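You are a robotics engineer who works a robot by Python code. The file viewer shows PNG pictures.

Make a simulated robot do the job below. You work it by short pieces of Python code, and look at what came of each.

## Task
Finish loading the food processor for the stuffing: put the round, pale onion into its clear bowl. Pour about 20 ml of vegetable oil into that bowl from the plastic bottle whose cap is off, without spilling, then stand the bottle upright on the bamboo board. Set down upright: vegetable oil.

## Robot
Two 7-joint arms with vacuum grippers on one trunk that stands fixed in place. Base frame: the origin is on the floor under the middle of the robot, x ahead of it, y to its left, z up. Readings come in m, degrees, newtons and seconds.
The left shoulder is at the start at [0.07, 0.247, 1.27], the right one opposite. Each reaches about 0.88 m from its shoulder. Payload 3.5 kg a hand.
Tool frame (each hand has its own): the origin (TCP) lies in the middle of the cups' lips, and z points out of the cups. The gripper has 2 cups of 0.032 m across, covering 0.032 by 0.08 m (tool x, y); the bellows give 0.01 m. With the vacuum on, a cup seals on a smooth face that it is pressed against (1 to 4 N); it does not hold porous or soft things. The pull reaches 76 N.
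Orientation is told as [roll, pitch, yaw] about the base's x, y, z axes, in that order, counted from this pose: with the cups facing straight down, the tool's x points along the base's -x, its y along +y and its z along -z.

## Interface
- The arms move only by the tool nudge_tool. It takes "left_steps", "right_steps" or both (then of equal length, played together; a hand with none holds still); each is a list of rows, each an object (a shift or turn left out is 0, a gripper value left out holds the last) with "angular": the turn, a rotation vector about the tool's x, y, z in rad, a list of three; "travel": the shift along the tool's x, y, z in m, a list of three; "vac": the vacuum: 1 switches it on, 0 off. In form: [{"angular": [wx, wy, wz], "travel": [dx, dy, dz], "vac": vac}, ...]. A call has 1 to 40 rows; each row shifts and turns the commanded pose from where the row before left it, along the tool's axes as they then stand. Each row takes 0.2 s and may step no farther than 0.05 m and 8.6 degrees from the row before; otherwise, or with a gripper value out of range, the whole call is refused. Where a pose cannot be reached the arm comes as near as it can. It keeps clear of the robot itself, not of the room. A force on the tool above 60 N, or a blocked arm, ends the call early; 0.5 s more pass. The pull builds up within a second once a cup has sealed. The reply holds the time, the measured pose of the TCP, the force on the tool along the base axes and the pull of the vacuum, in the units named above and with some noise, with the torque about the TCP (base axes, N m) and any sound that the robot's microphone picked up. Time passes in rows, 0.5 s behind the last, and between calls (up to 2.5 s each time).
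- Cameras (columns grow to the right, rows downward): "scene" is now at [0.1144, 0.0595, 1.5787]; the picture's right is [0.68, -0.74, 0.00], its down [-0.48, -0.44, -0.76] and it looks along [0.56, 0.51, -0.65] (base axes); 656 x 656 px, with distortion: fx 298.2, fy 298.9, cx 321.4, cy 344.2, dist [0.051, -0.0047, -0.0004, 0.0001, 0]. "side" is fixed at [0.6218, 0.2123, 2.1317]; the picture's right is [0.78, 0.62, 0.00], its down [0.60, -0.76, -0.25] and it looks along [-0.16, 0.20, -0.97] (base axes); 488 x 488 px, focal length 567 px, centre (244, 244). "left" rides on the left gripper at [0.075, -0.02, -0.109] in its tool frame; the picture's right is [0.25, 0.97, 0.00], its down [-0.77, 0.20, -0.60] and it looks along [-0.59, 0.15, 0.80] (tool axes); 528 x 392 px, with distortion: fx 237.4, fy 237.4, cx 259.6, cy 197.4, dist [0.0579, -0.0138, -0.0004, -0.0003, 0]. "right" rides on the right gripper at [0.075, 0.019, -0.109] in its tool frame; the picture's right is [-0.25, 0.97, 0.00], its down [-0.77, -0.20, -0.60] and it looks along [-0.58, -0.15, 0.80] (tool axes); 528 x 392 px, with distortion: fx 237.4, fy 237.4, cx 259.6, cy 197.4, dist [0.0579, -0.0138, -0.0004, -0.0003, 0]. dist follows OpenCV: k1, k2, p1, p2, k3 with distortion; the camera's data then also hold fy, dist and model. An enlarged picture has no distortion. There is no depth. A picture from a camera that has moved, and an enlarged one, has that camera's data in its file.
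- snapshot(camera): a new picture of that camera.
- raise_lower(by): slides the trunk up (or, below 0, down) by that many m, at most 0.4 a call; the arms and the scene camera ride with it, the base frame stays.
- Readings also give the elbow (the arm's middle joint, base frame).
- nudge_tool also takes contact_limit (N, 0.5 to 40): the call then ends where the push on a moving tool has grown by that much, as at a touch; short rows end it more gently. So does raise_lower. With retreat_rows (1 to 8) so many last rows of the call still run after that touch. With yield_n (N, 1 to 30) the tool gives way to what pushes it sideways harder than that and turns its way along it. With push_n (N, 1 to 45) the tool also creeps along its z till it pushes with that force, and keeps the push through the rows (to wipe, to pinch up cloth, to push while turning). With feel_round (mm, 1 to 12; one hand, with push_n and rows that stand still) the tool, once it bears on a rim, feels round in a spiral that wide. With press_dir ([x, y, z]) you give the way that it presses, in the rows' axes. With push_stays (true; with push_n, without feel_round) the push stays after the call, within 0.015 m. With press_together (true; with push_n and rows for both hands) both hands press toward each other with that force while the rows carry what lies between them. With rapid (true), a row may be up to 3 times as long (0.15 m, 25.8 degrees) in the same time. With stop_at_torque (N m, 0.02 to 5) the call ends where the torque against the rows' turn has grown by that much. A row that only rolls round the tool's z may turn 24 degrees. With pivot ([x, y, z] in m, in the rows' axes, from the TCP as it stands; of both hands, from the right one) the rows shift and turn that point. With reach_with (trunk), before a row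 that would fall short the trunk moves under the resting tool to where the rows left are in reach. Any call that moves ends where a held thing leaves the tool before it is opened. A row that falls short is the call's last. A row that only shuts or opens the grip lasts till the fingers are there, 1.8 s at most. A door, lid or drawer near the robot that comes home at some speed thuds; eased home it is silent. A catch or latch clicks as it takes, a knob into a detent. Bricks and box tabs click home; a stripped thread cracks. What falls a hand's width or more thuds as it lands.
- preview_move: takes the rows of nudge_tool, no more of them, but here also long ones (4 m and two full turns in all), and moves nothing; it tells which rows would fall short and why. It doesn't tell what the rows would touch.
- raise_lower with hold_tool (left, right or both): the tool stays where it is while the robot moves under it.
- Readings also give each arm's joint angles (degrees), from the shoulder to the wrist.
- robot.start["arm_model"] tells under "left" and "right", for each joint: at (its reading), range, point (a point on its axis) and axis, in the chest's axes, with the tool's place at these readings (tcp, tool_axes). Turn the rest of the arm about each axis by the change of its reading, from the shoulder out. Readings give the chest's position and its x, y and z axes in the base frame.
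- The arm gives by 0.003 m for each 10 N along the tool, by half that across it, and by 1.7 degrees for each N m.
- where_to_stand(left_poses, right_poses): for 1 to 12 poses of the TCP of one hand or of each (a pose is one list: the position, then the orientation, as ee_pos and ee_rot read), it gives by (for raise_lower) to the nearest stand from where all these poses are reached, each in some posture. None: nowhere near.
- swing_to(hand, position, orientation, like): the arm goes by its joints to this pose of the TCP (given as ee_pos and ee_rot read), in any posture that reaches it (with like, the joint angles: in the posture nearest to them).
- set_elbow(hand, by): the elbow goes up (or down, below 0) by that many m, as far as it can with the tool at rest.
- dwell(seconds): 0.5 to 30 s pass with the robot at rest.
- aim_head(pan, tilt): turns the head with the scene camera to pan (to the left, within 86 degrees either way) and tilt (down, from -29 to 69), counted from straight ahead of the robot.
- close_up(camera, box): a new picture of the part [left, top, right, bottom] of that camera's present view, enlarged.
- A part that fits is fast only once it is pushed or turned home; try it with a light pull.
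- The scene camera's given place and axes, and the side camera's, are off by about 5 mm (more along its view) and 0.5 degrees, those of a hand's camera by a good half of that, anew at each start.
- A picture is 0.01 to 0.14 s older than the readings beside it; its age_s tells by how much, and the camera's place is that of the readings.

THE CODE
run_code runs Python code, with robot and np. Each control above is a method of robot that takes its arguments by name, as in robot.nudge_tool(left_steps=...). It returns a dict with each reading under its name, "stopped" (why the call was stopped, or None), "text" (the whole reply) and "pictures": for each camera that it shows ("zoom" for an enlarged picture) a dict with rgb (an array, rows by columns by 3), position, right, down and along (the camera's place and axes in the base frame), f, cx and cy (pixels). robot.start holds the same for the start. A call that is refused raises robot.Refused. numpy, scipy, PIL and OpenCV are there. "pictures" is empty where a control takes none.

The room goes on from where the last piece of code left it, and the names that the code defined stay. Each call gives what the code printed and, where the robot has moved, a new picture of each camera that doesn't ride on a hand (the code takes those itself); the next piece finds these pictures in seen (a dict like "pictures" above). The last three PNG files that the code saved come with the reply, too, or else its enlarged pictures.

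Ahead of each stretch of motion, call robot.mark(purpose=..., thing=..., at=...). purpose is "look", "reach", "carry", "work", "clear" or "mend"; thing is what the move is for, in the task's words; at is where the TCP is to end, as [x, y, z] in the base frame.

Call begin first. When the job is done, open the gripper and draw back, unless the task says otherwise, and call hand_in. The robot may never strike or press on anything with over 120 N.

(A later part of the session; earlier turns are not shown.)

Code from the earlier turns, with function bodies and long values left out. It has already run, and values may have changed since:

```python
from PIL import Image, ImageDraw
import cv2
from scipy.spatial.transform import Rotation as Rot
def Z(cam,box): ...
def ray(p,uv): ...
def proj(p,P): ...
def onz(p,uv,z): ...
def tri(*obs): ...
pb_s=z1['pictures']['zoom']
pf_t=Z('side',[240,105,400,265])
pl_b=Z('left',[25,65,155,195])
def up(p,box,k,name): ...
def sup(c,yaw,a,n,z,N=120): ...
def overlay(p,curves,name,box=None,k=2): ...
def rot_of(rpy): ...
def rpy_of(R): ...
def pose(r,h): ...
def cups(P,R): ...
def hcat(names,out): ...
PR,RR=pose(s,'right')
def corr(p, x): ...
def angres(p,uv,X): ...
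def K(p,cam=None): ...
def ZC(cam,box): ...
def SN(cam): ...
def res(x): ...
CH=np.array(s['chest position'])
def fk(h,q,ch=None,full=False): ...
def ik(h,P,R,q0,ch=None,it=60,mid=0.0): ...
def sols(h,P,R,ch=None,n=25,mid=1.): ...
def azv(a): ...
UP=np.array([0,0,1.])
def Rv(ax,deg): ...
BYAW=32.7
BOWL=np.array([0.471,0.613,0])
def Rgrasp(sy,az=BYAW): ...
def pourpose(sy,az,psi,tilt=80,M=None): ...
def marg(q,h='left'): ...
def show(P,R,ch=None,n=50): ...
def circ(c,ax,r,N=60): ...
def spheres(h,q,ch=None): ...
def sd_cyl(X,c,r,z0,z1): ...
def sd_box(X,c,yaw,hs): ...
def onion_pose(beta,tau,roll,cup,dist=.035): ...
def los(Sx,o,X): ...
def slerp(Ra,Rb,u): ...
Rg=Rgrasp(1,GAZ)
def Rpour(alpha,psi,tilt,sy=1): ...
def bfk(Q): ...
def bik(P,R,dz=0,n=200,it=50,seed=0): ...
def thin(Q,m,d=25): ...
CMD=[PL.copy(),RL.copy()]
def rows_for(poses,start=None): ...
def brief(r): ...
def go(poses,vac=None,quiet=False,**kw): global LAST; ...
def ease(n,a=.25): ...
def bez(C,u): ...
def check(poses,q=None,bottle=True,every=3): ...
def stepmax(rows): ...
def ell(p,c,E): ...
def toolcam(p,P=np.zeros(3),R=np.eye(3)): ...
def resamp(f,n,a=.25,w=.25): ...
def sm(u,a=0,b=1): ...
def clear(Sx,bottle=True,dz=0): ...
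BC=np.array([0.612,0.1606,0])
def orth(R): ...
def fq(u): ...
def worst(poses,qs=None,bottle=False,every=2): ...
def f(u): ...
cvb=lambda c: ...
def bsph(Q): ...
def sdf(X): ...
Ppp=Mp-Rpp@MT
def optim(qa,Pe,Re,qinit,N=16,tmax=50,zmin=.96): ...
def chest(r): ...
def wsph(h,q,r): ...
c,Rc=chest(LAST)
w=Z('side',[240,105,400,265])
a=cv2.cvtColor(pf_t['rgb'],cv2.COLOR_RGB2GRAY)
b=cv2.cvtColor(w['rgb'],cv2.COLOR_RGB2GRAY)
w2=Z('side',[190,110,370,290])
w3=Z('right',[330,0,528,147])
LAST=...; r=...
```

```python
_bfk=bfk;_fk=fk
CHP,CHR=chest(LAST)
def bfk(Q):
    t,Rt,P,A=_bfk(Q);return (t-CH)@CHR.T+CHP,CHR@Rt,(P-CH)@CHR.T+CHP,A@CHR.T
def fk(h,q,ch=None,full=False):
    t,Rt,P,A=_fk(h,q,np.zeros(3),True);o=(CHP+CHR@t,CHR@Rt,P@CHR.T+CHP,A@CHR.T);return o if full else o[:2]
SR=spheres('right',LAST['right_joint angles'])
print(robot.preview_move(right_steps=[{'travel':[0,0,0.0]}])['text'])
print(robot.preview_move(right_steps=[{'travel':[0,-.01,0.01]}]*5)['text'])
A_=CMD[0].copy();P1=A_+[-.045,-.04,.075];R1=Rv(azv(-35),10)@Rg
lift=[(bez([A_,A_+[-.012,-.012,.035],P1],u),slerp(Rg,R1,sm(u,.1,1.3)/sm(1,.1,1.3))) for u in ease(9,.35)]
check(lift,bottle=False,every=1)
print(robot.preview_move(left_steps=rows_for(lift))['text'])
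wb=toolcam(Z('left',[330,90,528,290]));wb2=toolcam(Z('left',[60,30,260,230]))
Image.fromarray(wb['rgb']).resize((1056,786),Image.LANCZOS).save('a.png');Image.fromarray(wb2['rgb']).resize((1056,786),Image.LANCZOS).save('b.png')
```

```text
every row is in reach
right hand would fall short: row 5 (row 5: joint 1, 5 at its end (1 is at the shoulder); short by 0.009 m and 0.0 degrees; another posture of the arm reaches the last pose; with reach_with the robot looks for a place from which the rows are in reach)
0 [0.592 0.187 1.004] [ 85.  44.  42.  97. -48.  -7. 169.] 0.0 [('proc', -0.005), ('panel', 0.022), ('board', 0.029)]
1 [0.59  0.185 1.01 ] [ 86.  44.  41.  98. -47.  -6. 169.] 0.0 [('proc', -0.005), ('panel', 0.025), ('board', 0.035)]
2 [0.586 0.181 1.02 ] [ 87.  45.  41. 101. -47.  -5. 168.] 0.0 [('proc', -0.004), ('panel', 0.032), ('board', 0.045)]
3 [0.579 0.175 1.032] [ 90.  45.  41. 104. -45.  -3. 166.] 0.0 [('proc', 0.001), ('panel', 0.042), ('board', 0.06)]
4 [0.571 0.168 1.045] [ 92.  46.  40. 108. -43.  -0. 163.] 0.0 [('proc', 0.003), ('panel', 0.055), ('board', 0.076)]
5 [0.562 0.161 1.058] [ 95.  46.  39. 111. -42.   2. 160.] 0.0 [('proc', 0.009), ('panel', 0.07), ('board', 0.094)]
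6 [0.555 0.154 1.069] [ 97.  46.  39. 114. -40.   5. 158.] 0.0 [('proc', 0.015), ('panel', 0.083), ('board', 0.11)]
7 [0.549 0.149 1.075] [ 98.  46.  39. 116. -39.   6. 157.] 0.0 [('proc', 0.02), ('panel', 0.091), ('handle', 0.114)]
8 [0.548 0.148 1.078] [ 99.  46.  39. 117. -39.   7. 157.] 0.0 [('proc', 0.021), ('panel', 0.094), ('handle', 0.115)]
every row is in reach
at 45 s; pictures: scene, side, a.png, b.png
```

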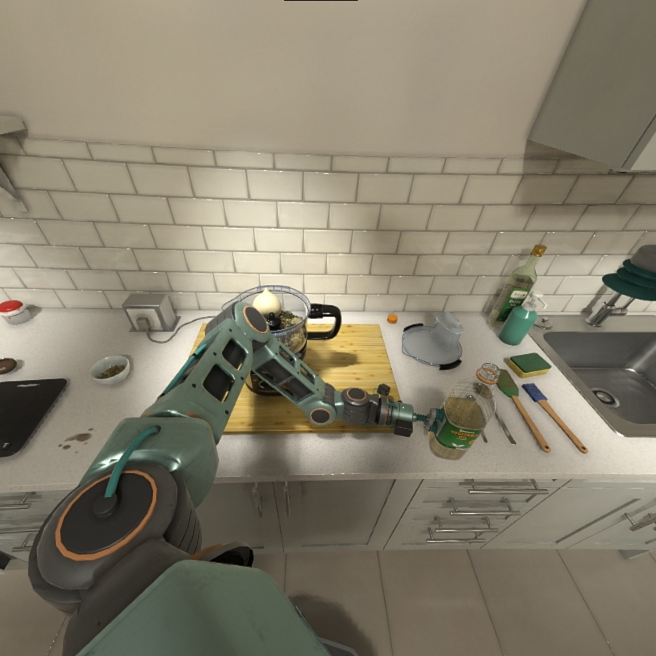

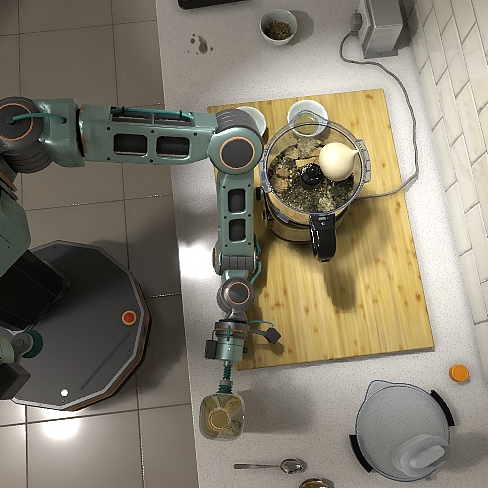

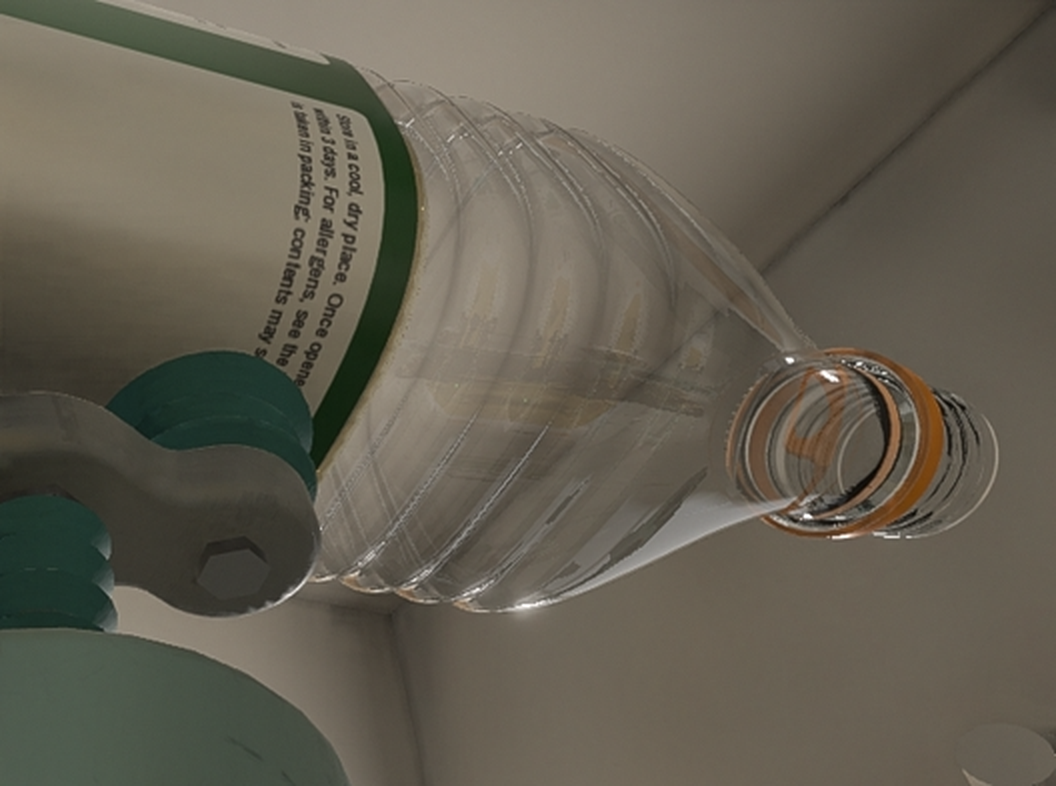

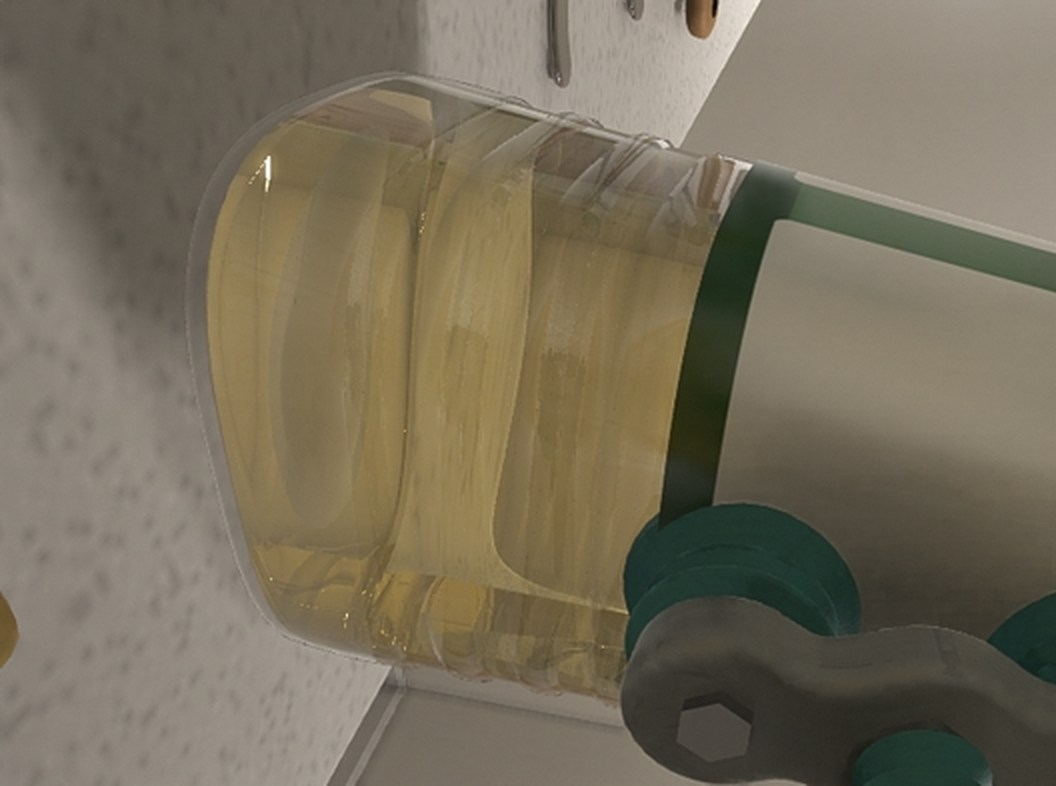

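```python
qn=np.array(LAST['left_joint angles'])
def cl(q):
    X,rr_,t,Rt=bsph(q[None]);Pj=bfk(q[None])[2][0];F=Pj[3]+np.outer(np.linspace(0,1,20),Pj[4]-Pj[3]);return (sd_cyl(F,BOWL,.105,1.14,1.165)-.05).min()
qn=ik('left',*CMD,qn)[0];c0=cl(qn);print(c0)
for nm,d in(('-x',[-.01,0,0]),('-y',[0,-.01,0]),('+z',[0,0,.01])):
    q=ik('left',CMD[0]+d,Rg,qn)[0];print(nm,round(cl(q)-c0,4),(q-qn).round(1))
for nm,ax in(('x',[1,0,0]),('y',[0,1,0]),('z',[0,0,1])):
    q=ik('left',CMD[0],Rv(ax,3)@Rg,qn)[0];print('rot',nm,round(cl(q)-c0,4),(q-qn).round(1))
P1=A_+[-.075,-.015,.075];R1=Rv(azv(-35),12)@Rg
lift=[(bez([A_,A_+[-.03,-.012,.03],P1],u),slerp(Rg,R1,u**1.5)) for u in ease(9,.35)]
q=check(lift,bottle=False,every=1);print(cl(q))
```

```text
-0.0047731529618105645
-x 0.0013 [ 0.2  0.8 -0.6  2.1 -0.3  0.6 -1.5]
-y 0.0008 [-0.3 -1.1  0.4  0.2  0.2  1.2 -0.3]
+z -0.0008 [ 1.5  0.6 -0.1  1.4  0.9  0.4  0.1]
rot x -0.0011 [ 2.3  0.2 -1.3  1.4  2.7  1.3 -1.3]
rot y -0.0002 [0.3 1.1 1.7 1.1 3.6 0.1 1.9]
rot z 0.0015 [-0.4  0.3  0.3  1.8 -0.4  3.9 -1.6]
0 [0.591 0.187 1.004] [ 85.  44.  42.  97. -48.  -7. 169.] 0.0 [('proc', -0.005), ('panel', 0.022), ('board', 0.029)]
1 [0.586 0.185 1.009] [ 86.  45.  41.  99. -48.  -6. 168.] 0.0 [('proc', -0.004), ('panel', 0.025), ('board', 0.035)]
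2 [0.577 0.183 1.018] [ 88.  46.  40. 102. -47.  -4. 166.] 0.0 [('proc', -0.002), ('panel', 0.031), ('board', 0.045)]
3 [0.565 0.18  1.03 ] [ 90.  47.  39. 107. -45.  -2. 163.] 0.0 [('proc', 0.003), ('panel', 0.041), ('board', 0.06)]
4 [0.552 0.177 1.043] [ 93.  48.  38. 111. -44.  -0. 159.] 0.0 [('proc', 0.005), ('panel', 0.053), ('board', 0.077)]
5 [0.539 0.175 1.056] [ 96.  50.  37. 116. -42.   2. 156.] 0.0 [('proc', 0.012), ('panel', 0.066), ('board', 0.096)]
6 [0.527 0.174 1.068] [ 99.  51.  36. 120. -40.   4. 153.] 0.0 [('proc', 0.02), ('panel', 0.077), ('board', 0.112)]
7 [0.52  0.173 1.075] [101.  52.  35. 122. -39.   5. 152.] 0.0 [('proc', 0.025), ('panel', 0.084), ('board', 0.122)]
8 [0.518 0.173 1.078] [101.  52.  35. 123. -39.   6. 151.] 0.0 [('proc', 0.026), ('panel', 0.087), ('board', 0.125)]
0.025017854551617758
at 45 s; pictures: none, as the robot has not moved
```

```python
P1=A_+[-.08,-.025,.065];R1=Rv(UP,3)@Rv(azv(-35),4)@Rg
lift=[(bez([A_,A_+[-.03,-.014,.025],P1],u),slerp(Rg,R1,u)) for u in ease(9,.35)]
q=check(lift,bottle=False,every=1)
tx=robot.preview_move(left_steps=rows_for(lift))['text'];print(tx);assert 'every row' in tx
robot.mark(purpose='carry',thing='vegetable oil bottle',at=Ppp.round(3).tolist())
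r=go(lift);print(r['text'])
w1=SN('left');Image.fromarray(w1['rgb']).resize((1056,784)).save('a.png')
```

```text
0 [0.591 0.187 1.004] [ 85.  44.  42.  97. -48.  -7. 169.] 0.0 [('proc', -0.005), ('panel', 0.023), ('board', 0.029)]
1 [0.586 0.185 1.008] [ 86.  45.  41.  99. -48.  -5. 168.] 0.0 [('proc', -0.004), ('panel', 0.026), ('board', 0.034)]
2 [0.577 0.181 1.016] [ 87.  45.  41. 102. -47.  -3. 166.] 0.0 [('proc', -0.002), ('panel', 0.032), ('board', 0.042)]
3 [0.564 0.177 1.026] [ 89.  46.  40. 107. -46.  -1. 163.] 0.0 [('proc', 0.002), ('panel', 0.042), ('board', 0.055)]
4 [0.551 0.173 1.037] [ 90.  48.  39. 111. -46.   2. 160.] 0.0 [('proc', 0.007), ('panel', 0.053), ('board', 0.069)]
5 [0.536 0.169 1.049] [ 92.  49.  39. 116. -45.   4. 157.] 0.0 [('proc', 0.014), ('panel', 0.066), ('board', 0.083)]
6 [0.523 0.165 1.059] [ 93.  50.  38. 120. -45.   7. 155.] 0.0 [('proc', 0.018), ('panel', 0.077), ('board', 0.094)]
7 [0.515 0.164 1.065] [ 94.  50.  38. 122. -44.   8. 154.] 0.0 [('proc', 0.021), ('panel', 0.085), ('board', 0.101)]
8 [0.513 0.163 1.068] [ 94.  51.  38. 123. -44.   9. 153.] 0.0 [('proc', 0.023), ('panel', 0.087), ('board', 0.103)]
every row is in reach
t 47.2 stop None pos [0.5062, 0.1624, 1.0725] rot [88.8, 3.9, -146.1] F [0.1, -0.3, -5.8] T [0.25, 0.19, 0.0] pull 75.5 q [93.8, 50.9, 39.2, 123.4, -42.8, 7.4, 152.7] chest [0.0009, 0.0691, 1.275]
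  err mm [-6.4 -0.6  5. ] deg [-0.15 -0.35 -1.77]
time_s: 47.2
left_ee_pos: [0.5062, 0.1624, 1.0725]
left_ee_rot: [88.8, 3.9, -146.1]
left_contact_force: [0.1, -0.3, -5.8]
left_wrist_torque: [0.25, 0.19, 0.0]
left_pull: 75.5
left_joint angles: [93.8, 50.9, 39.2, 123.4, -42.8, 7.4, 152.7]
left_elbow: [0.311, 0.5142, 1.2642]
right_ee_pos: [0.3909, 0.0803, 1.4708]
right_ee_rot: [2.2, 0.3, 0.5]
right_contact_force: [0.1, 0.2, 0.2]
right_wrist_torque: [-0.03, 0.0, 0.02]
right_pull: 0.1
right_joint angles: [172.0, -1.2, 31.8, 81.9, -38.6, -87.7, 69.7]
right_elbow: [0.1445, -0.2248, 1.6181]
left joints allow a turn about the tool's z of: [330.0, -20.0]
trunk travel left (down, up): [-0.766, 0.074]
chest position: [0.0009, 0.0691, 1.275]
chest axes: [[1.0, 0.0, -0.0006], [0.0, 0.9985, -0.0545], [0.0006, 0.0545, 0.9985]]
head pan, tilt: [42.7, 40.6]
at 47 s; pictures: scene, side, a.png
```

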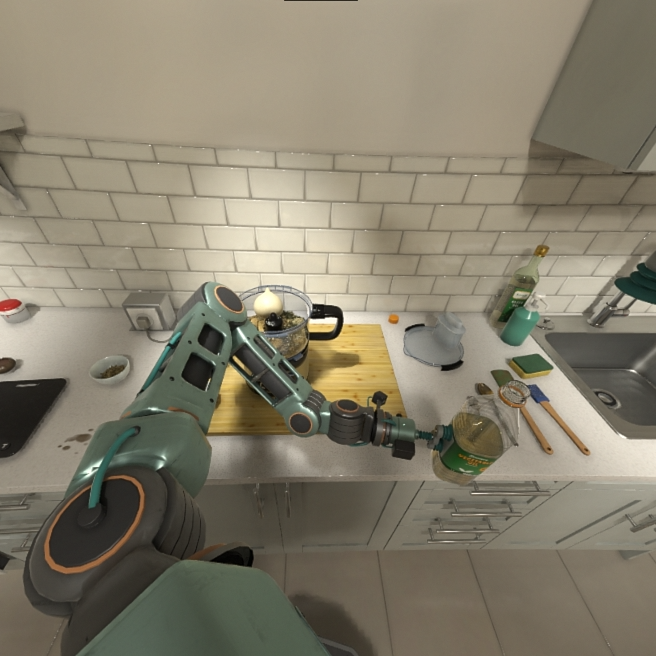

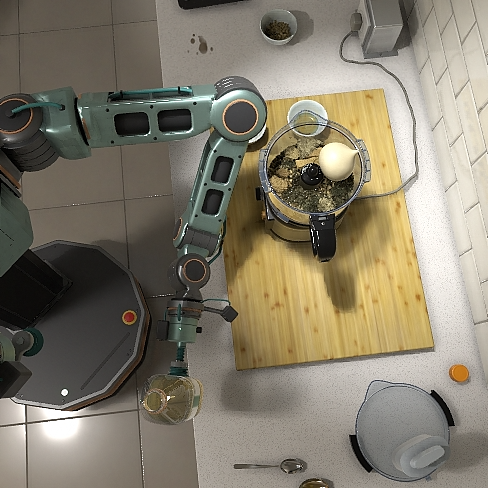

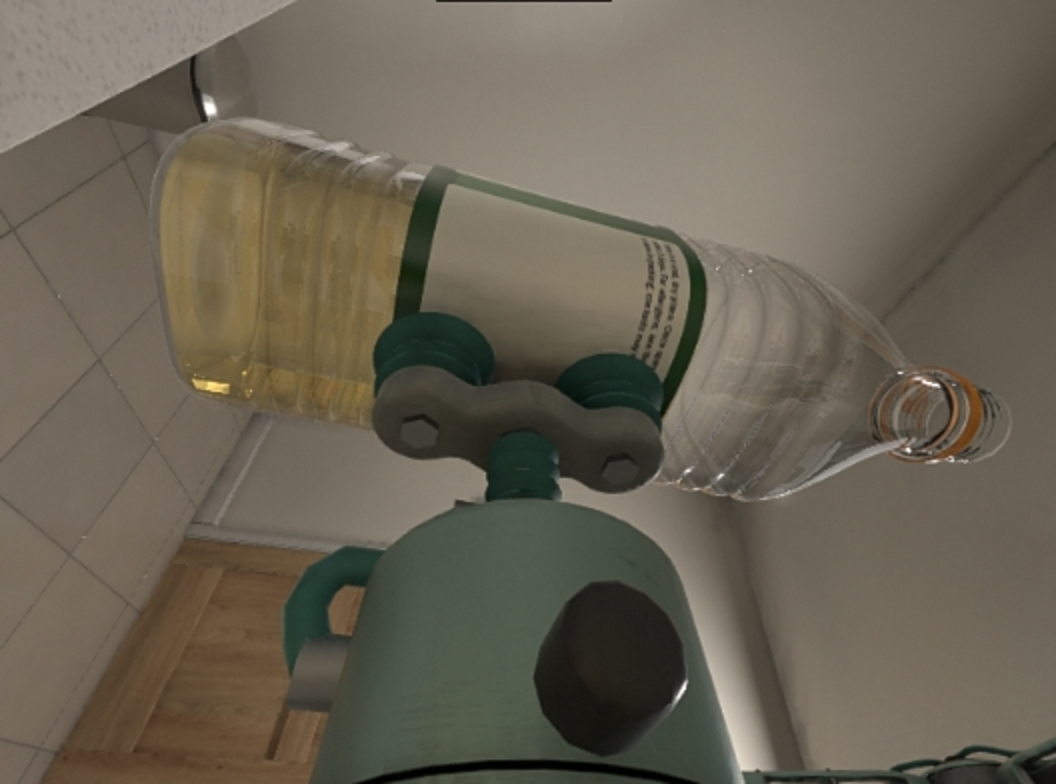

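```python
WU=[]
for i in range(4):
    r=robot.dwell(seconds=4);LAST=r;brief(r);WU.append(r['left_mean force']);print('   mean',r['left_mean force'],'right',r['right_mean force'],r['right_ee_pos'],r['right_ee_rot'],r['right_joint angles'])
P,R=pose(r,'left');print((P-CMD[0])*1000,np.degrees(Rot.from_matrix(R@CMD[1].T).as_rotvec()))
print(r['text'])
```

```text
t 51.2 stop None pos [0.5092, 0.1618, 1.0702] rot [88.9, 3.6, -145.5] F [-0.6, -0.2, -7.3] T [0.24, 0.14, 0.0] pull 75.3 q [93.3, 50.5, 39.4, 123.0, -43.2, 8.0, 152.9] chest [0.0009, 0.0688, 1.2752]
   mean [-0.01, 0.09, -6.77] right [-0.02, 0.09, 0.11] [0.3829, 0.0788, 1.4675] [1.1, 1.2, 1.0] [172.0, -1.5, 31.5, 82.5, -42.6, -88.2, 73.0]
t 55.2 stop None pos [0.513, 0.1614, 1.0695] rot [88.4, 4.0, -145.0] F [-0.2, 0.8, -6.2] T [0.24, 0.14, -0.02] pull 75.1 q [93.5, 50.3, 39.5, 122.6, -42.9, 8.7, 153.2] chest [0.0002, 0.0686, 1.2753]
   mean [-0.01, 0.08, -6.86] right [-0.15, -0.08, 0.01] [0.3849, 0.0751, 1.4657] [0.4, 1.5, 0.2] [171.9, -1.7, 31.0, 82.7, -42.3, -88.7, 72.9]
t 59.2 stop None pos [0.5135, 0.1628, 1.0685] rot [88.6, 3.7, -144.7] F [-0.4, 0.8, -6.6] T [0.22, 0.16, -0.04] pull 75.7 q [93.4, 50.3, 39.6, 122.5, -43.0, 8.7, 153.3] chest [0.0002, 0.0685, 1.2753]
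   mean [-0.05, -0.04, -6.67] right [-0.06, -0.01, 0.1] [0.3865, 0.0717, 1.4619] [-0.1, 1.8, -0.2] [171.9, -1.8, 30.6, 83.2, -42.1, -88.6, 72.8]
t 63.2 stop None pos [0.5134, 0.1632, 1.0679] rot [88.5, 3.9, -144.6] F [0.2, 0.0, -5.7] T [0.24, 0.17, -0.05] pull 76.0 q [93.3, 50.3, 39.6, 122.5, -43.1, 9.0, 153.1] chest [0.0002, 0.0685, 1.2749]
   mean [0.18, 0.03, -6.57] right [0.01, -0.05, 0.01] [0.3836, 0.0731, 1.4637] [-0.3, 1.7, 0.3] [171.6, -1.8, 30.6, 82.4, -45.4, -89.1, 75.7]
[0.7603 0.2197 0.4   ] [ 0.0998 -0.174  -0.2522]
time_s: 63.2
left_ee_pos: [0.5134, 0.1632, 1.0679]
left_ee_rot: [88.5, 3.9, -144.6]
left_contact_force: [0.2, 0.0, -5.7]
left_mean force: [0.18, 0.03, -6.57]
left_wrist_torque: [0.24, 0.17, -0.05]
left_pull: 76.0
left_joint angles: [93.3, 50.3, 39.6, 122.5, -43.1, 9.0, 153.1]
left_elbow: [0.314, 0.5121, 1.2603]
right_ee_pos: [0.3836, 0.0731, 1.4637]
right_ee_rot: [-0.3, 1.7, 0.3]
right_contact_force: [-0.6, 0.8, 0.2]
right_mean force: [0.01, -0.05, 0.01]
right_wrist_torque: [-0.01, 0.03, 0.0]
right_pull: 0.0
right_joint angles: [171.6, -1.8, 30.6, 82.4, -45.4, -89.1, 75.7]
right_elbow: [0.146, -0.2194, 1.6206]
trunk travel left (down, up): [-0.766, 0.074]
chest position: [0.0002, 0.0685, 1.2749]
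chest axes: [[1.0, 0.0, -0.0006], [0.0, 0.9985, -0.0539], [0.0006, 0.0539, 0.9985]]
head pan, tilt: [42.6, 40.6]
at 63 s; pictures: scene, side
```

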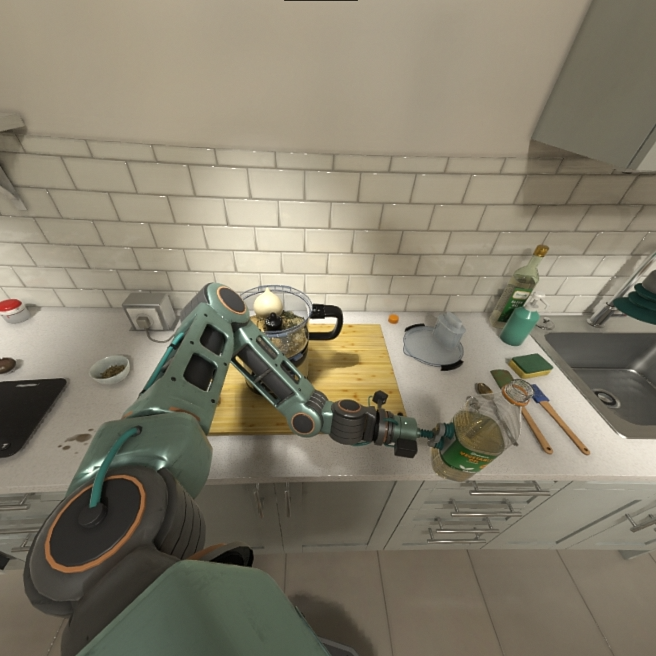

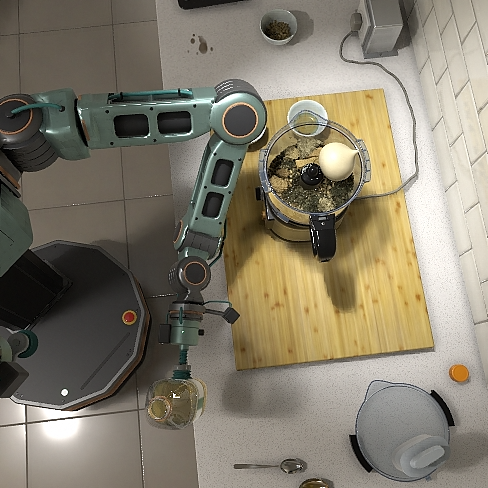

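```python
CHP,CHR=chest(LAST);qr=np.array(LAST['right_joint angles'])
for d in([.04,0,0],[0,0,-.04],[0,-.04,0],[.04,-.01,-.03],[.05,-.02,-.04]):
    q,e=ik('right',PR+d,RR,np.minimum(qr,169));print(d,q.round(),round(e,4),robot.preview_move(right_steps=[{'travel':(RR.T@d/4).tolist()}]*4)['text'])
# bottle pose in the tool frame, from three cameras
P,R=pose(LAST,'left')
ws=ZC('scene',[425,365,550,490]);wt_=ZC('side',[125,350,225,450]);ww=toolcam(robot.snapshot(camera='left')['pictures']['left'],*CMD)
def bottle_curves(P,R,off=(0,0,.04),rv=(0,0,0),hs=(-.092,-.0395,.04,.085)):
    Rb_=R@Rot.from_rotvec(np.radians(rv)).as_matrix();o=P+R@off;out=[]
    for h in hs:
        c=sup([0,0],0,.0395,3.4,h);out.append(o+c[:,[0,2,1]]@Rb_.T)
    c=sup([0,0],0,.0152,2,.178);out.append(o+c[:,[0,2,1]]@Rb_.T);return out
cv=bottle_curves(*CMD)
overlay(ws,cv,'a.png',k=1);overlay(wt_,cv,'b.png',k=2);overlay(ww,cv,'c.png',k=2)
```

```text
[0.04, 0, 0] [168.  -4.  26.  77. -46. -88.  73.] 0.0 every row is in reach
[0, 0, -0.04] [169. -12.  15.  79. -83. -78. 100.] 0.0158 every row is in reach
[0, -0.04, 0] [169.  -2.  20.  79. -83. -89. 104.] 0.0071 every row is in reach
[0.04, -0.01, -0.03] [169. -10.  15.  80. -66. -80.  82.] 0.0001 every row is in reach
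[0.05, -0.02, -0.04] [169. -11.  11.  81. -66. -77.  79.] 0.0 every row is in reach
at 63 s; pictures: scene, side, a.png, b.png, c.png
```

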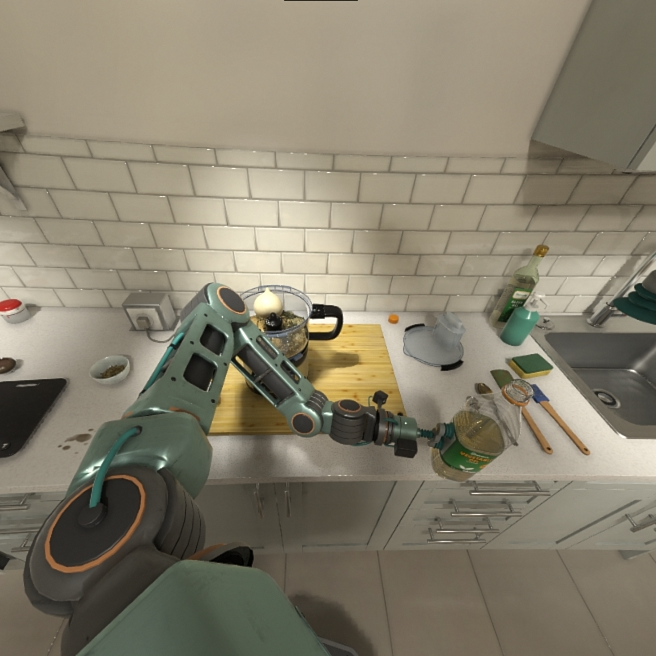

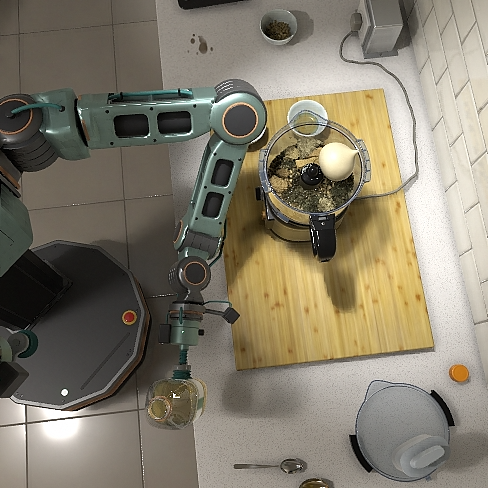

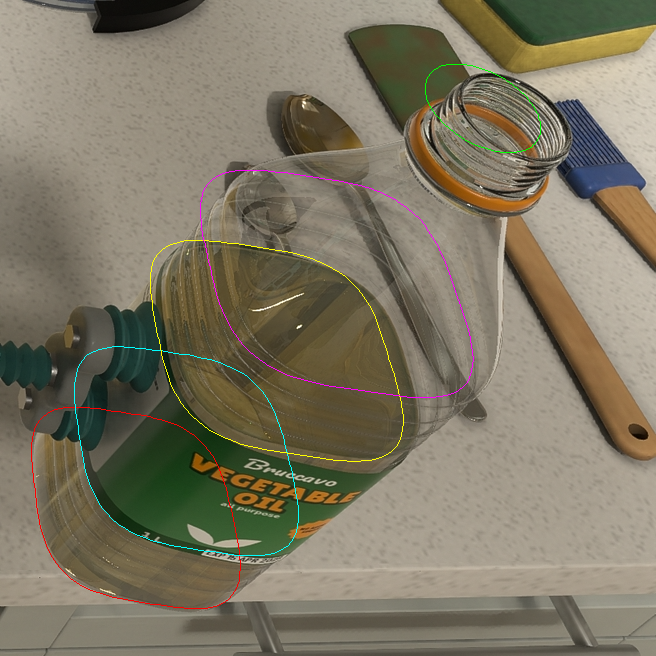

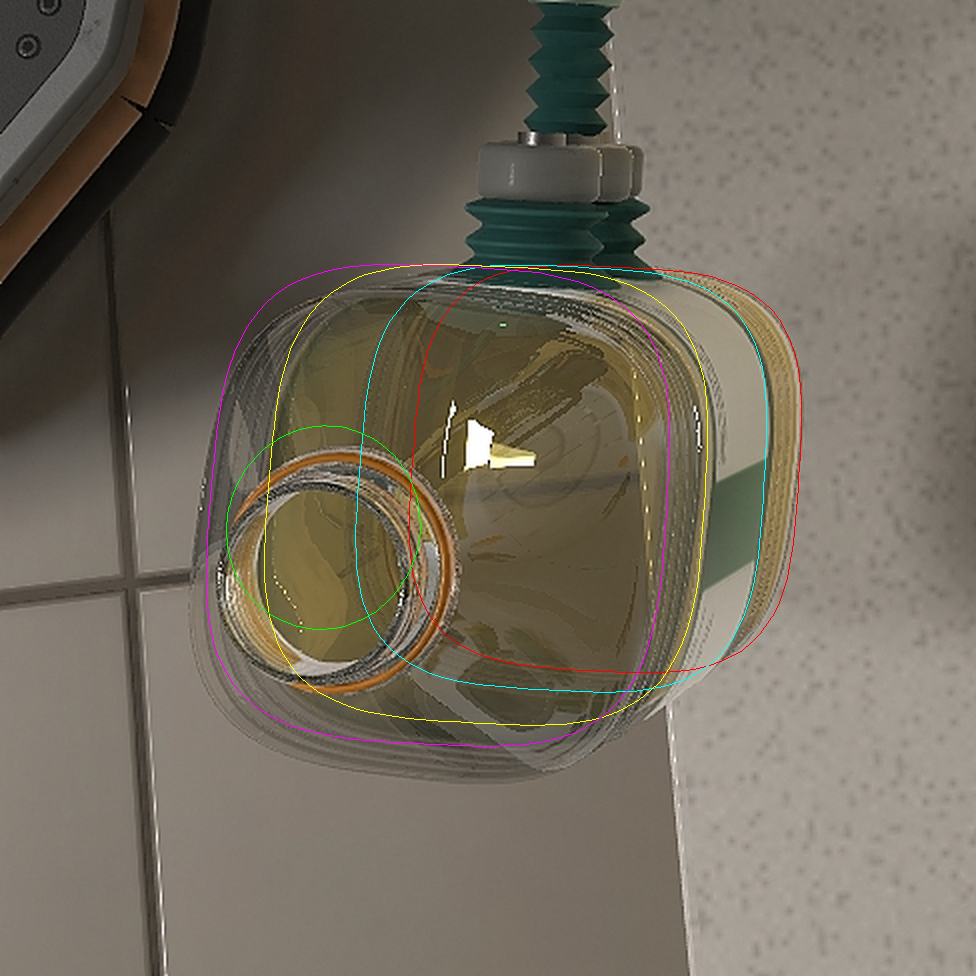

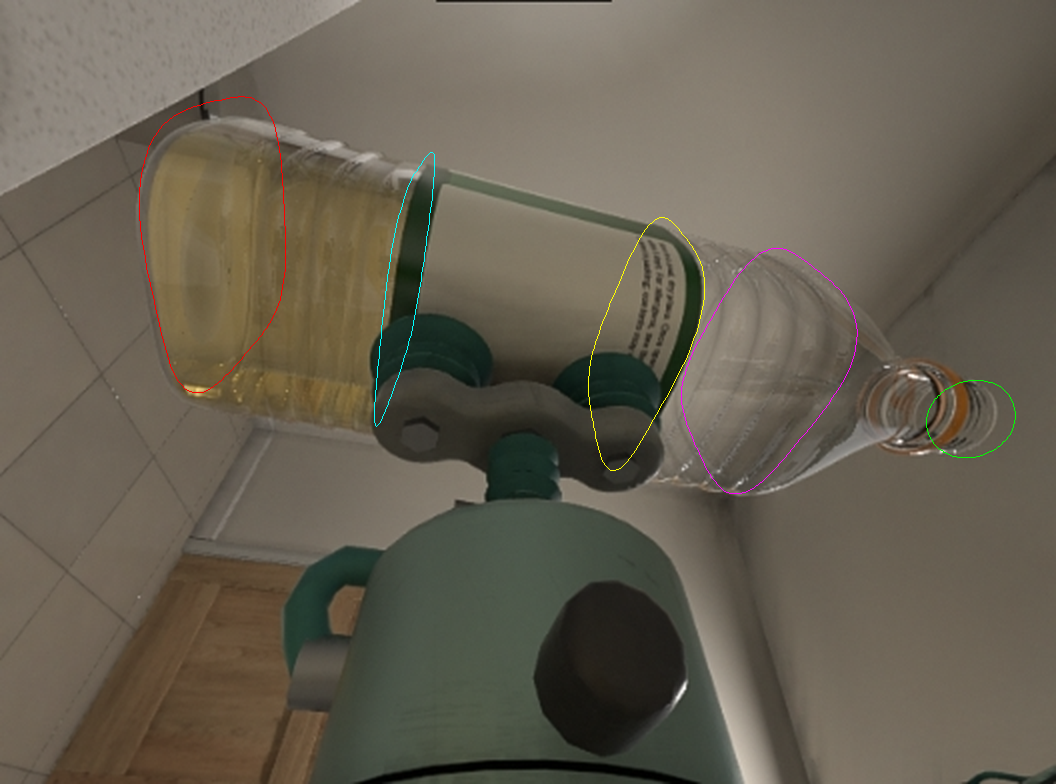

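```python
z_=Z('scene',[405,412,460,467]);Image.fromarray(z_['rgb']).save('a.png')
w47=w1['rgb'].copy();w63=ww['rgb'].copy()
g1=cv2.cvtColor(w47,cv2.COLOR_RGB2GRAY);g2=cv2.cvtColor(w63,cv2.COLOR_RGB2GRAY)
im=np.dstack([g1,g2,g2])[40:280,50:528];im=np.clip(im*1.6,0,255).astype(np.uint8);Image.fromarray(im).resize((478*3,240*3),Image.LANCZOS).save('b.png')
z2_=Z('left',[170,100,370,250]);Image.fromarray(np.clip(z2_['rgb']*1.6,0,255).astype(np.uint8)).resize((1056,786),Image.LANCZOS).save('c.png')
```

```text
at 63 s; pictures: a.png, b.png, c.png
```

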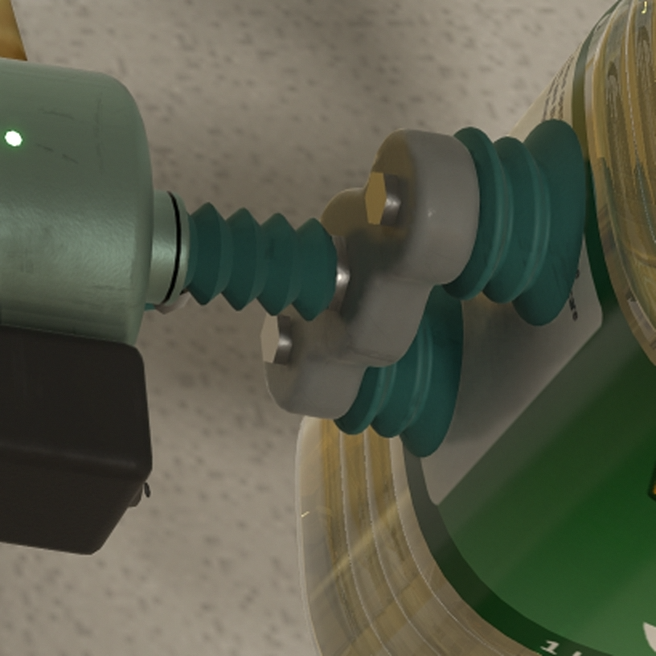

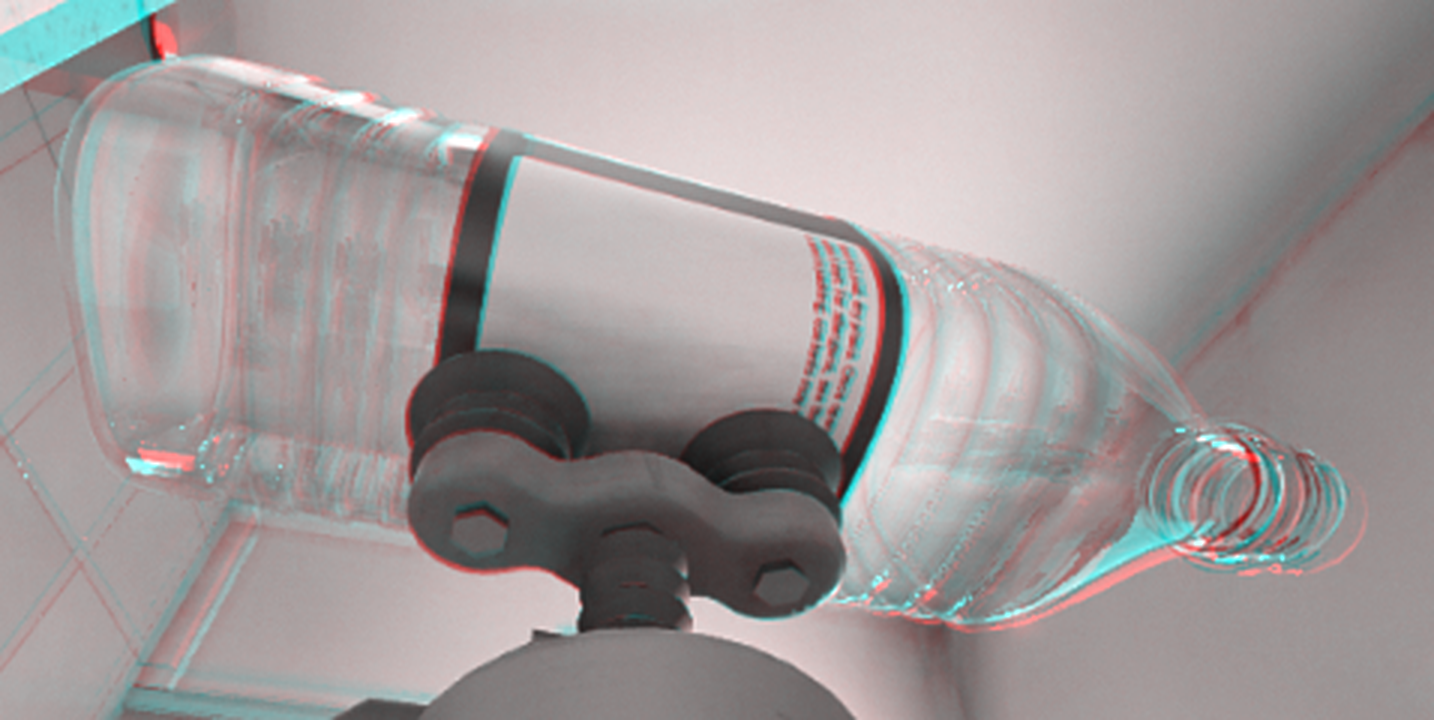

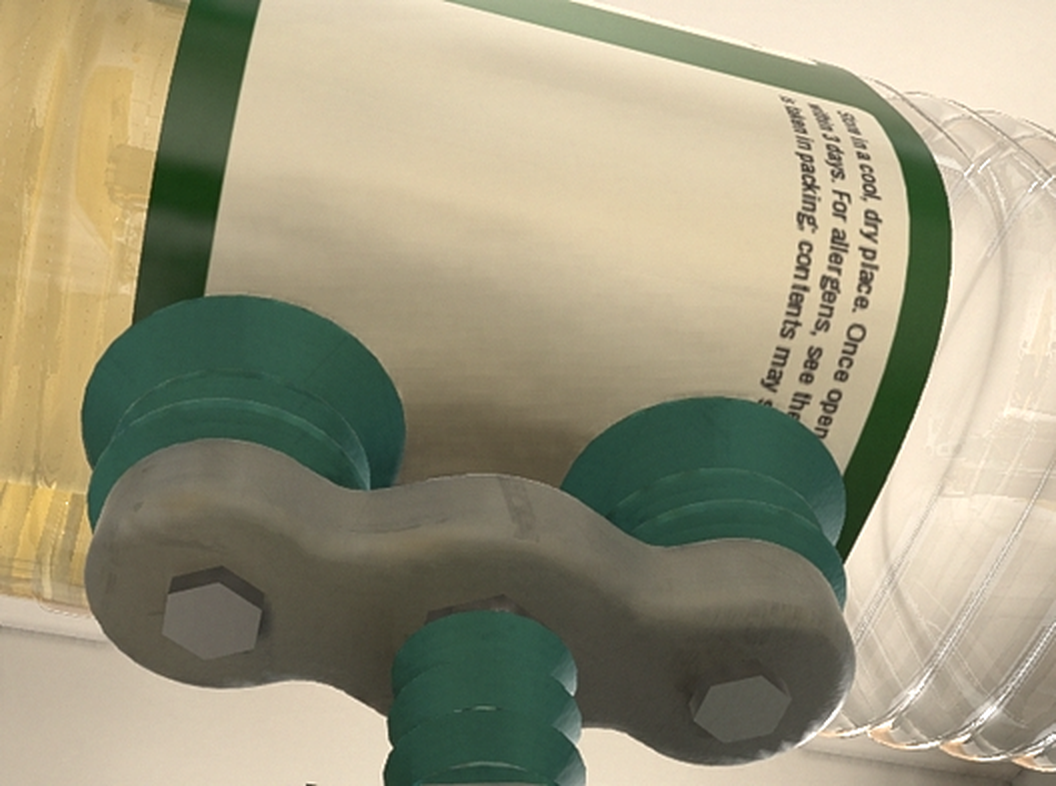

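```python
BC0=np.array([0.6115,0.1604,0])
PH=np.array([0,.004,.012,.185,.195,.205,.215,.225,.235,.245,.252,.2785])
PA=np.array([.031,.036,.0395,.0395,.0385,.036,.032,.027,.022,.017,.0150,.0150])
PN=np.array([3.4,3.4,3.4,3.4,3.3,3.1,2.85,2.6,2.35,2.1,2,2])
cv=[sup(BC0,np.radians(BYAW),a_,n_,.903+h_) for h_,a_,n_ in list(zip(PH,PA,PN))[3:]]
overlay(K(pb_s),cv,'a.png',(220,70,500,400),3);overlay(K(pl_b),cv,'b.png',(100,90,330,290),4)
g=.0015;gx=np.arange(-.04+g/2,.04,g);gh=np.arange(.002+g/2,.2785,g)
Xg,Hg,Zg=np.meshgrid(gx,gh,gx,indexing='ij');rs=np.random.RandomState(0);Xg=Xg+rs.uniform(-g/2,g/2,Xg.shape);Zg=Zg+rs.uniform(-g/2,g/2,Xg.shape);Hg=Hg+rs.uniform(-g/2,g/2,Xg.shape)
a_=np.interp(Hg,PH,PA)-.0013;n_=np.interp(Hg,PH,PN);ins=(abs(Xg/a_)**n_+abs(Zg/a_)**n_)<1
VOX=np.c_[Xg[ins],Hg[ins],Zg[ins]];dv=g**3*1e6
V0=(VOX[:,1]<.1415).sum()*dv;print('capacity',len(VOX)*dv,'now',V0)
def hold(tilt,psi=78,rl=.0135):
    upb=Rpour(0,psi,tilt).T@UP;lip=.2785*upb[1]-rl*np.hypot(upb[0],upb[2]);return (VOX@upb<lip).sum()*dv
print([(t,round(hold(t))) for t in(60,65,70,72,74,76,77,78,79,80,81,82,83)])
ALPHA=108;PSI=78;MT=np.array([0,.178,.045])
BS=np.array([(0,-.062,.04,.046),(0,-.02,.04,.046),(0,.02,.041,.046),(0,.055,.042,.046),(0,.085,.043,.043),(0,.115,.044,.032),(0,.14,.044,.022),(0,.165,.045,.02)])
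Mp=BOWL+[-.011,-.046,1.228];Rpp=Rpour(ALPHA,PSI,66);Ppp=Mp-Rpp@MT
qr2=ik('right',PR+[.09,0,0],RR,np.minimum(qr,169))[0];print('right',qr2.round());SR=spheres('right',qr2)
qa=ik('left',*CMD,LAST['left_joint angles'])[0]
Qo,c=optim(qa,Ppp,Rpp,np.array([155,-5,-10,117,18,-30,1.]),tmax=42);X,rr_,t,Rt=bsph(Qo);print(c)
for i in range(len(Qo)):print(Qo[i].round(),t[i].round(3),'tilt',round(np.degrees(np.arccos(Rt[i,2,1]))),'dir',round(np.degrees(np.arctan2(Rt[i,1,1],Rt[i,0,1]))),(sdf(X[i])-rr_[:,None]).min(0).round(3))
```

```text
capacity 1172.64375 now 730.339875
[(60, 1147), (65, 1121), (70, 1076), (72, 1050), (74, 1016), (76, 973), (77, 946), (78, 914), (79, 877), (80, 833), (81, 787), (82, 738), (83, 688)]
right [160.  -5.  26.  67. -44. -92.  71.]
43.71445964937697
[105.  51.  33. 124. -33.   2. 150.] [0.5   0.171 1.075] tilt 16 dir -122 [0.031 0.129 0.092 0.192]
[114.  51.  29. 122. -24.  -9. 147.] [0.489 0.18  1.081] tilt 26 dir -129 [0.035 0.116 0.108 0.2  ]
[121.  50.  27. 119. -17. -21. 144.] [0.479 0.192 1.086] tilt 33 dir -136 [0.04  0.097 0.13  0.214]
[125.  47.  25. 115. -12. -34. 140.] [0.47  0.206 1.09 ] tilt 38 dir -143 [0.046 0.087 0.154 0.23 ]
[128.  42.  24. 111.  -7. -47. 135.] [0.462 0.22  1.095] tilt 41 dir -149 [0.064 0.073 0.178 0.246]
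[130.  36.  23. 106.  -2. -59. 129.] [0.455 0.236 1.1  ] tilt 42 dir -156 [0.09  0.07  0.193 0.26 ]
[131.  29.  21. 101.   2. -70. 122.] [0.45  0.251 1.106] tilt 42 dir -161 [0.12  0.078 0.194 0.269]
[131.  22.  18.  98.   7. -79. 113.] [0.447 0.267 1.112] tilt 41 dir -166 [0.147 0.09  0.194 0.239]
[132.  15.  14.  95.  11. -86. 102.] [0.445 0.282 1.119] tilt 40 dir -170 [0.148 0.101 0.177 0.21 ]
[132.   8.   9.  93.  15. -90.  91.] [0.446 0.297 1.127] tilt 39 dir -174 [0.142 0.11  0.161 0.179]
[134.   1.   4.  92.  19. -91.  78.] [0.448 0.312 1.135] tilt 40 dir -179 [0.136 0.111 0.149 0.152]
[136.  -4.  -0.  93.  22. -89.  65.] [0.454 0.327 1.145] tilt 44 dir 173 [0.132 0.105 0.141 0.125]
[139.  -8.  -2.  95.  24. -82.  50.] [0.463 0.343 1.156] tilt 51 dir 160 [0.113 0.103 0.137 0.103]
[145. -10.  -3.  99.  25. -70.  35.] [0.475 0.36  1.168] tilt 60 dir 144 [0.069 0.105 0.127 0.094]
[151. -11.  -2. 105.  25. -55.  19.] [0.491 0.376 1.182] tilt 66 dir 126 [0.019 0.072 0.12  0.097]
[156. -11.  -1. 112.  24. -38.   3.] [0.507 0.392 1.196] tilt 66 dir 108 [-0.003  0.022  0.135  0.104]
at 63 s; pictures: a.png, b.png
```

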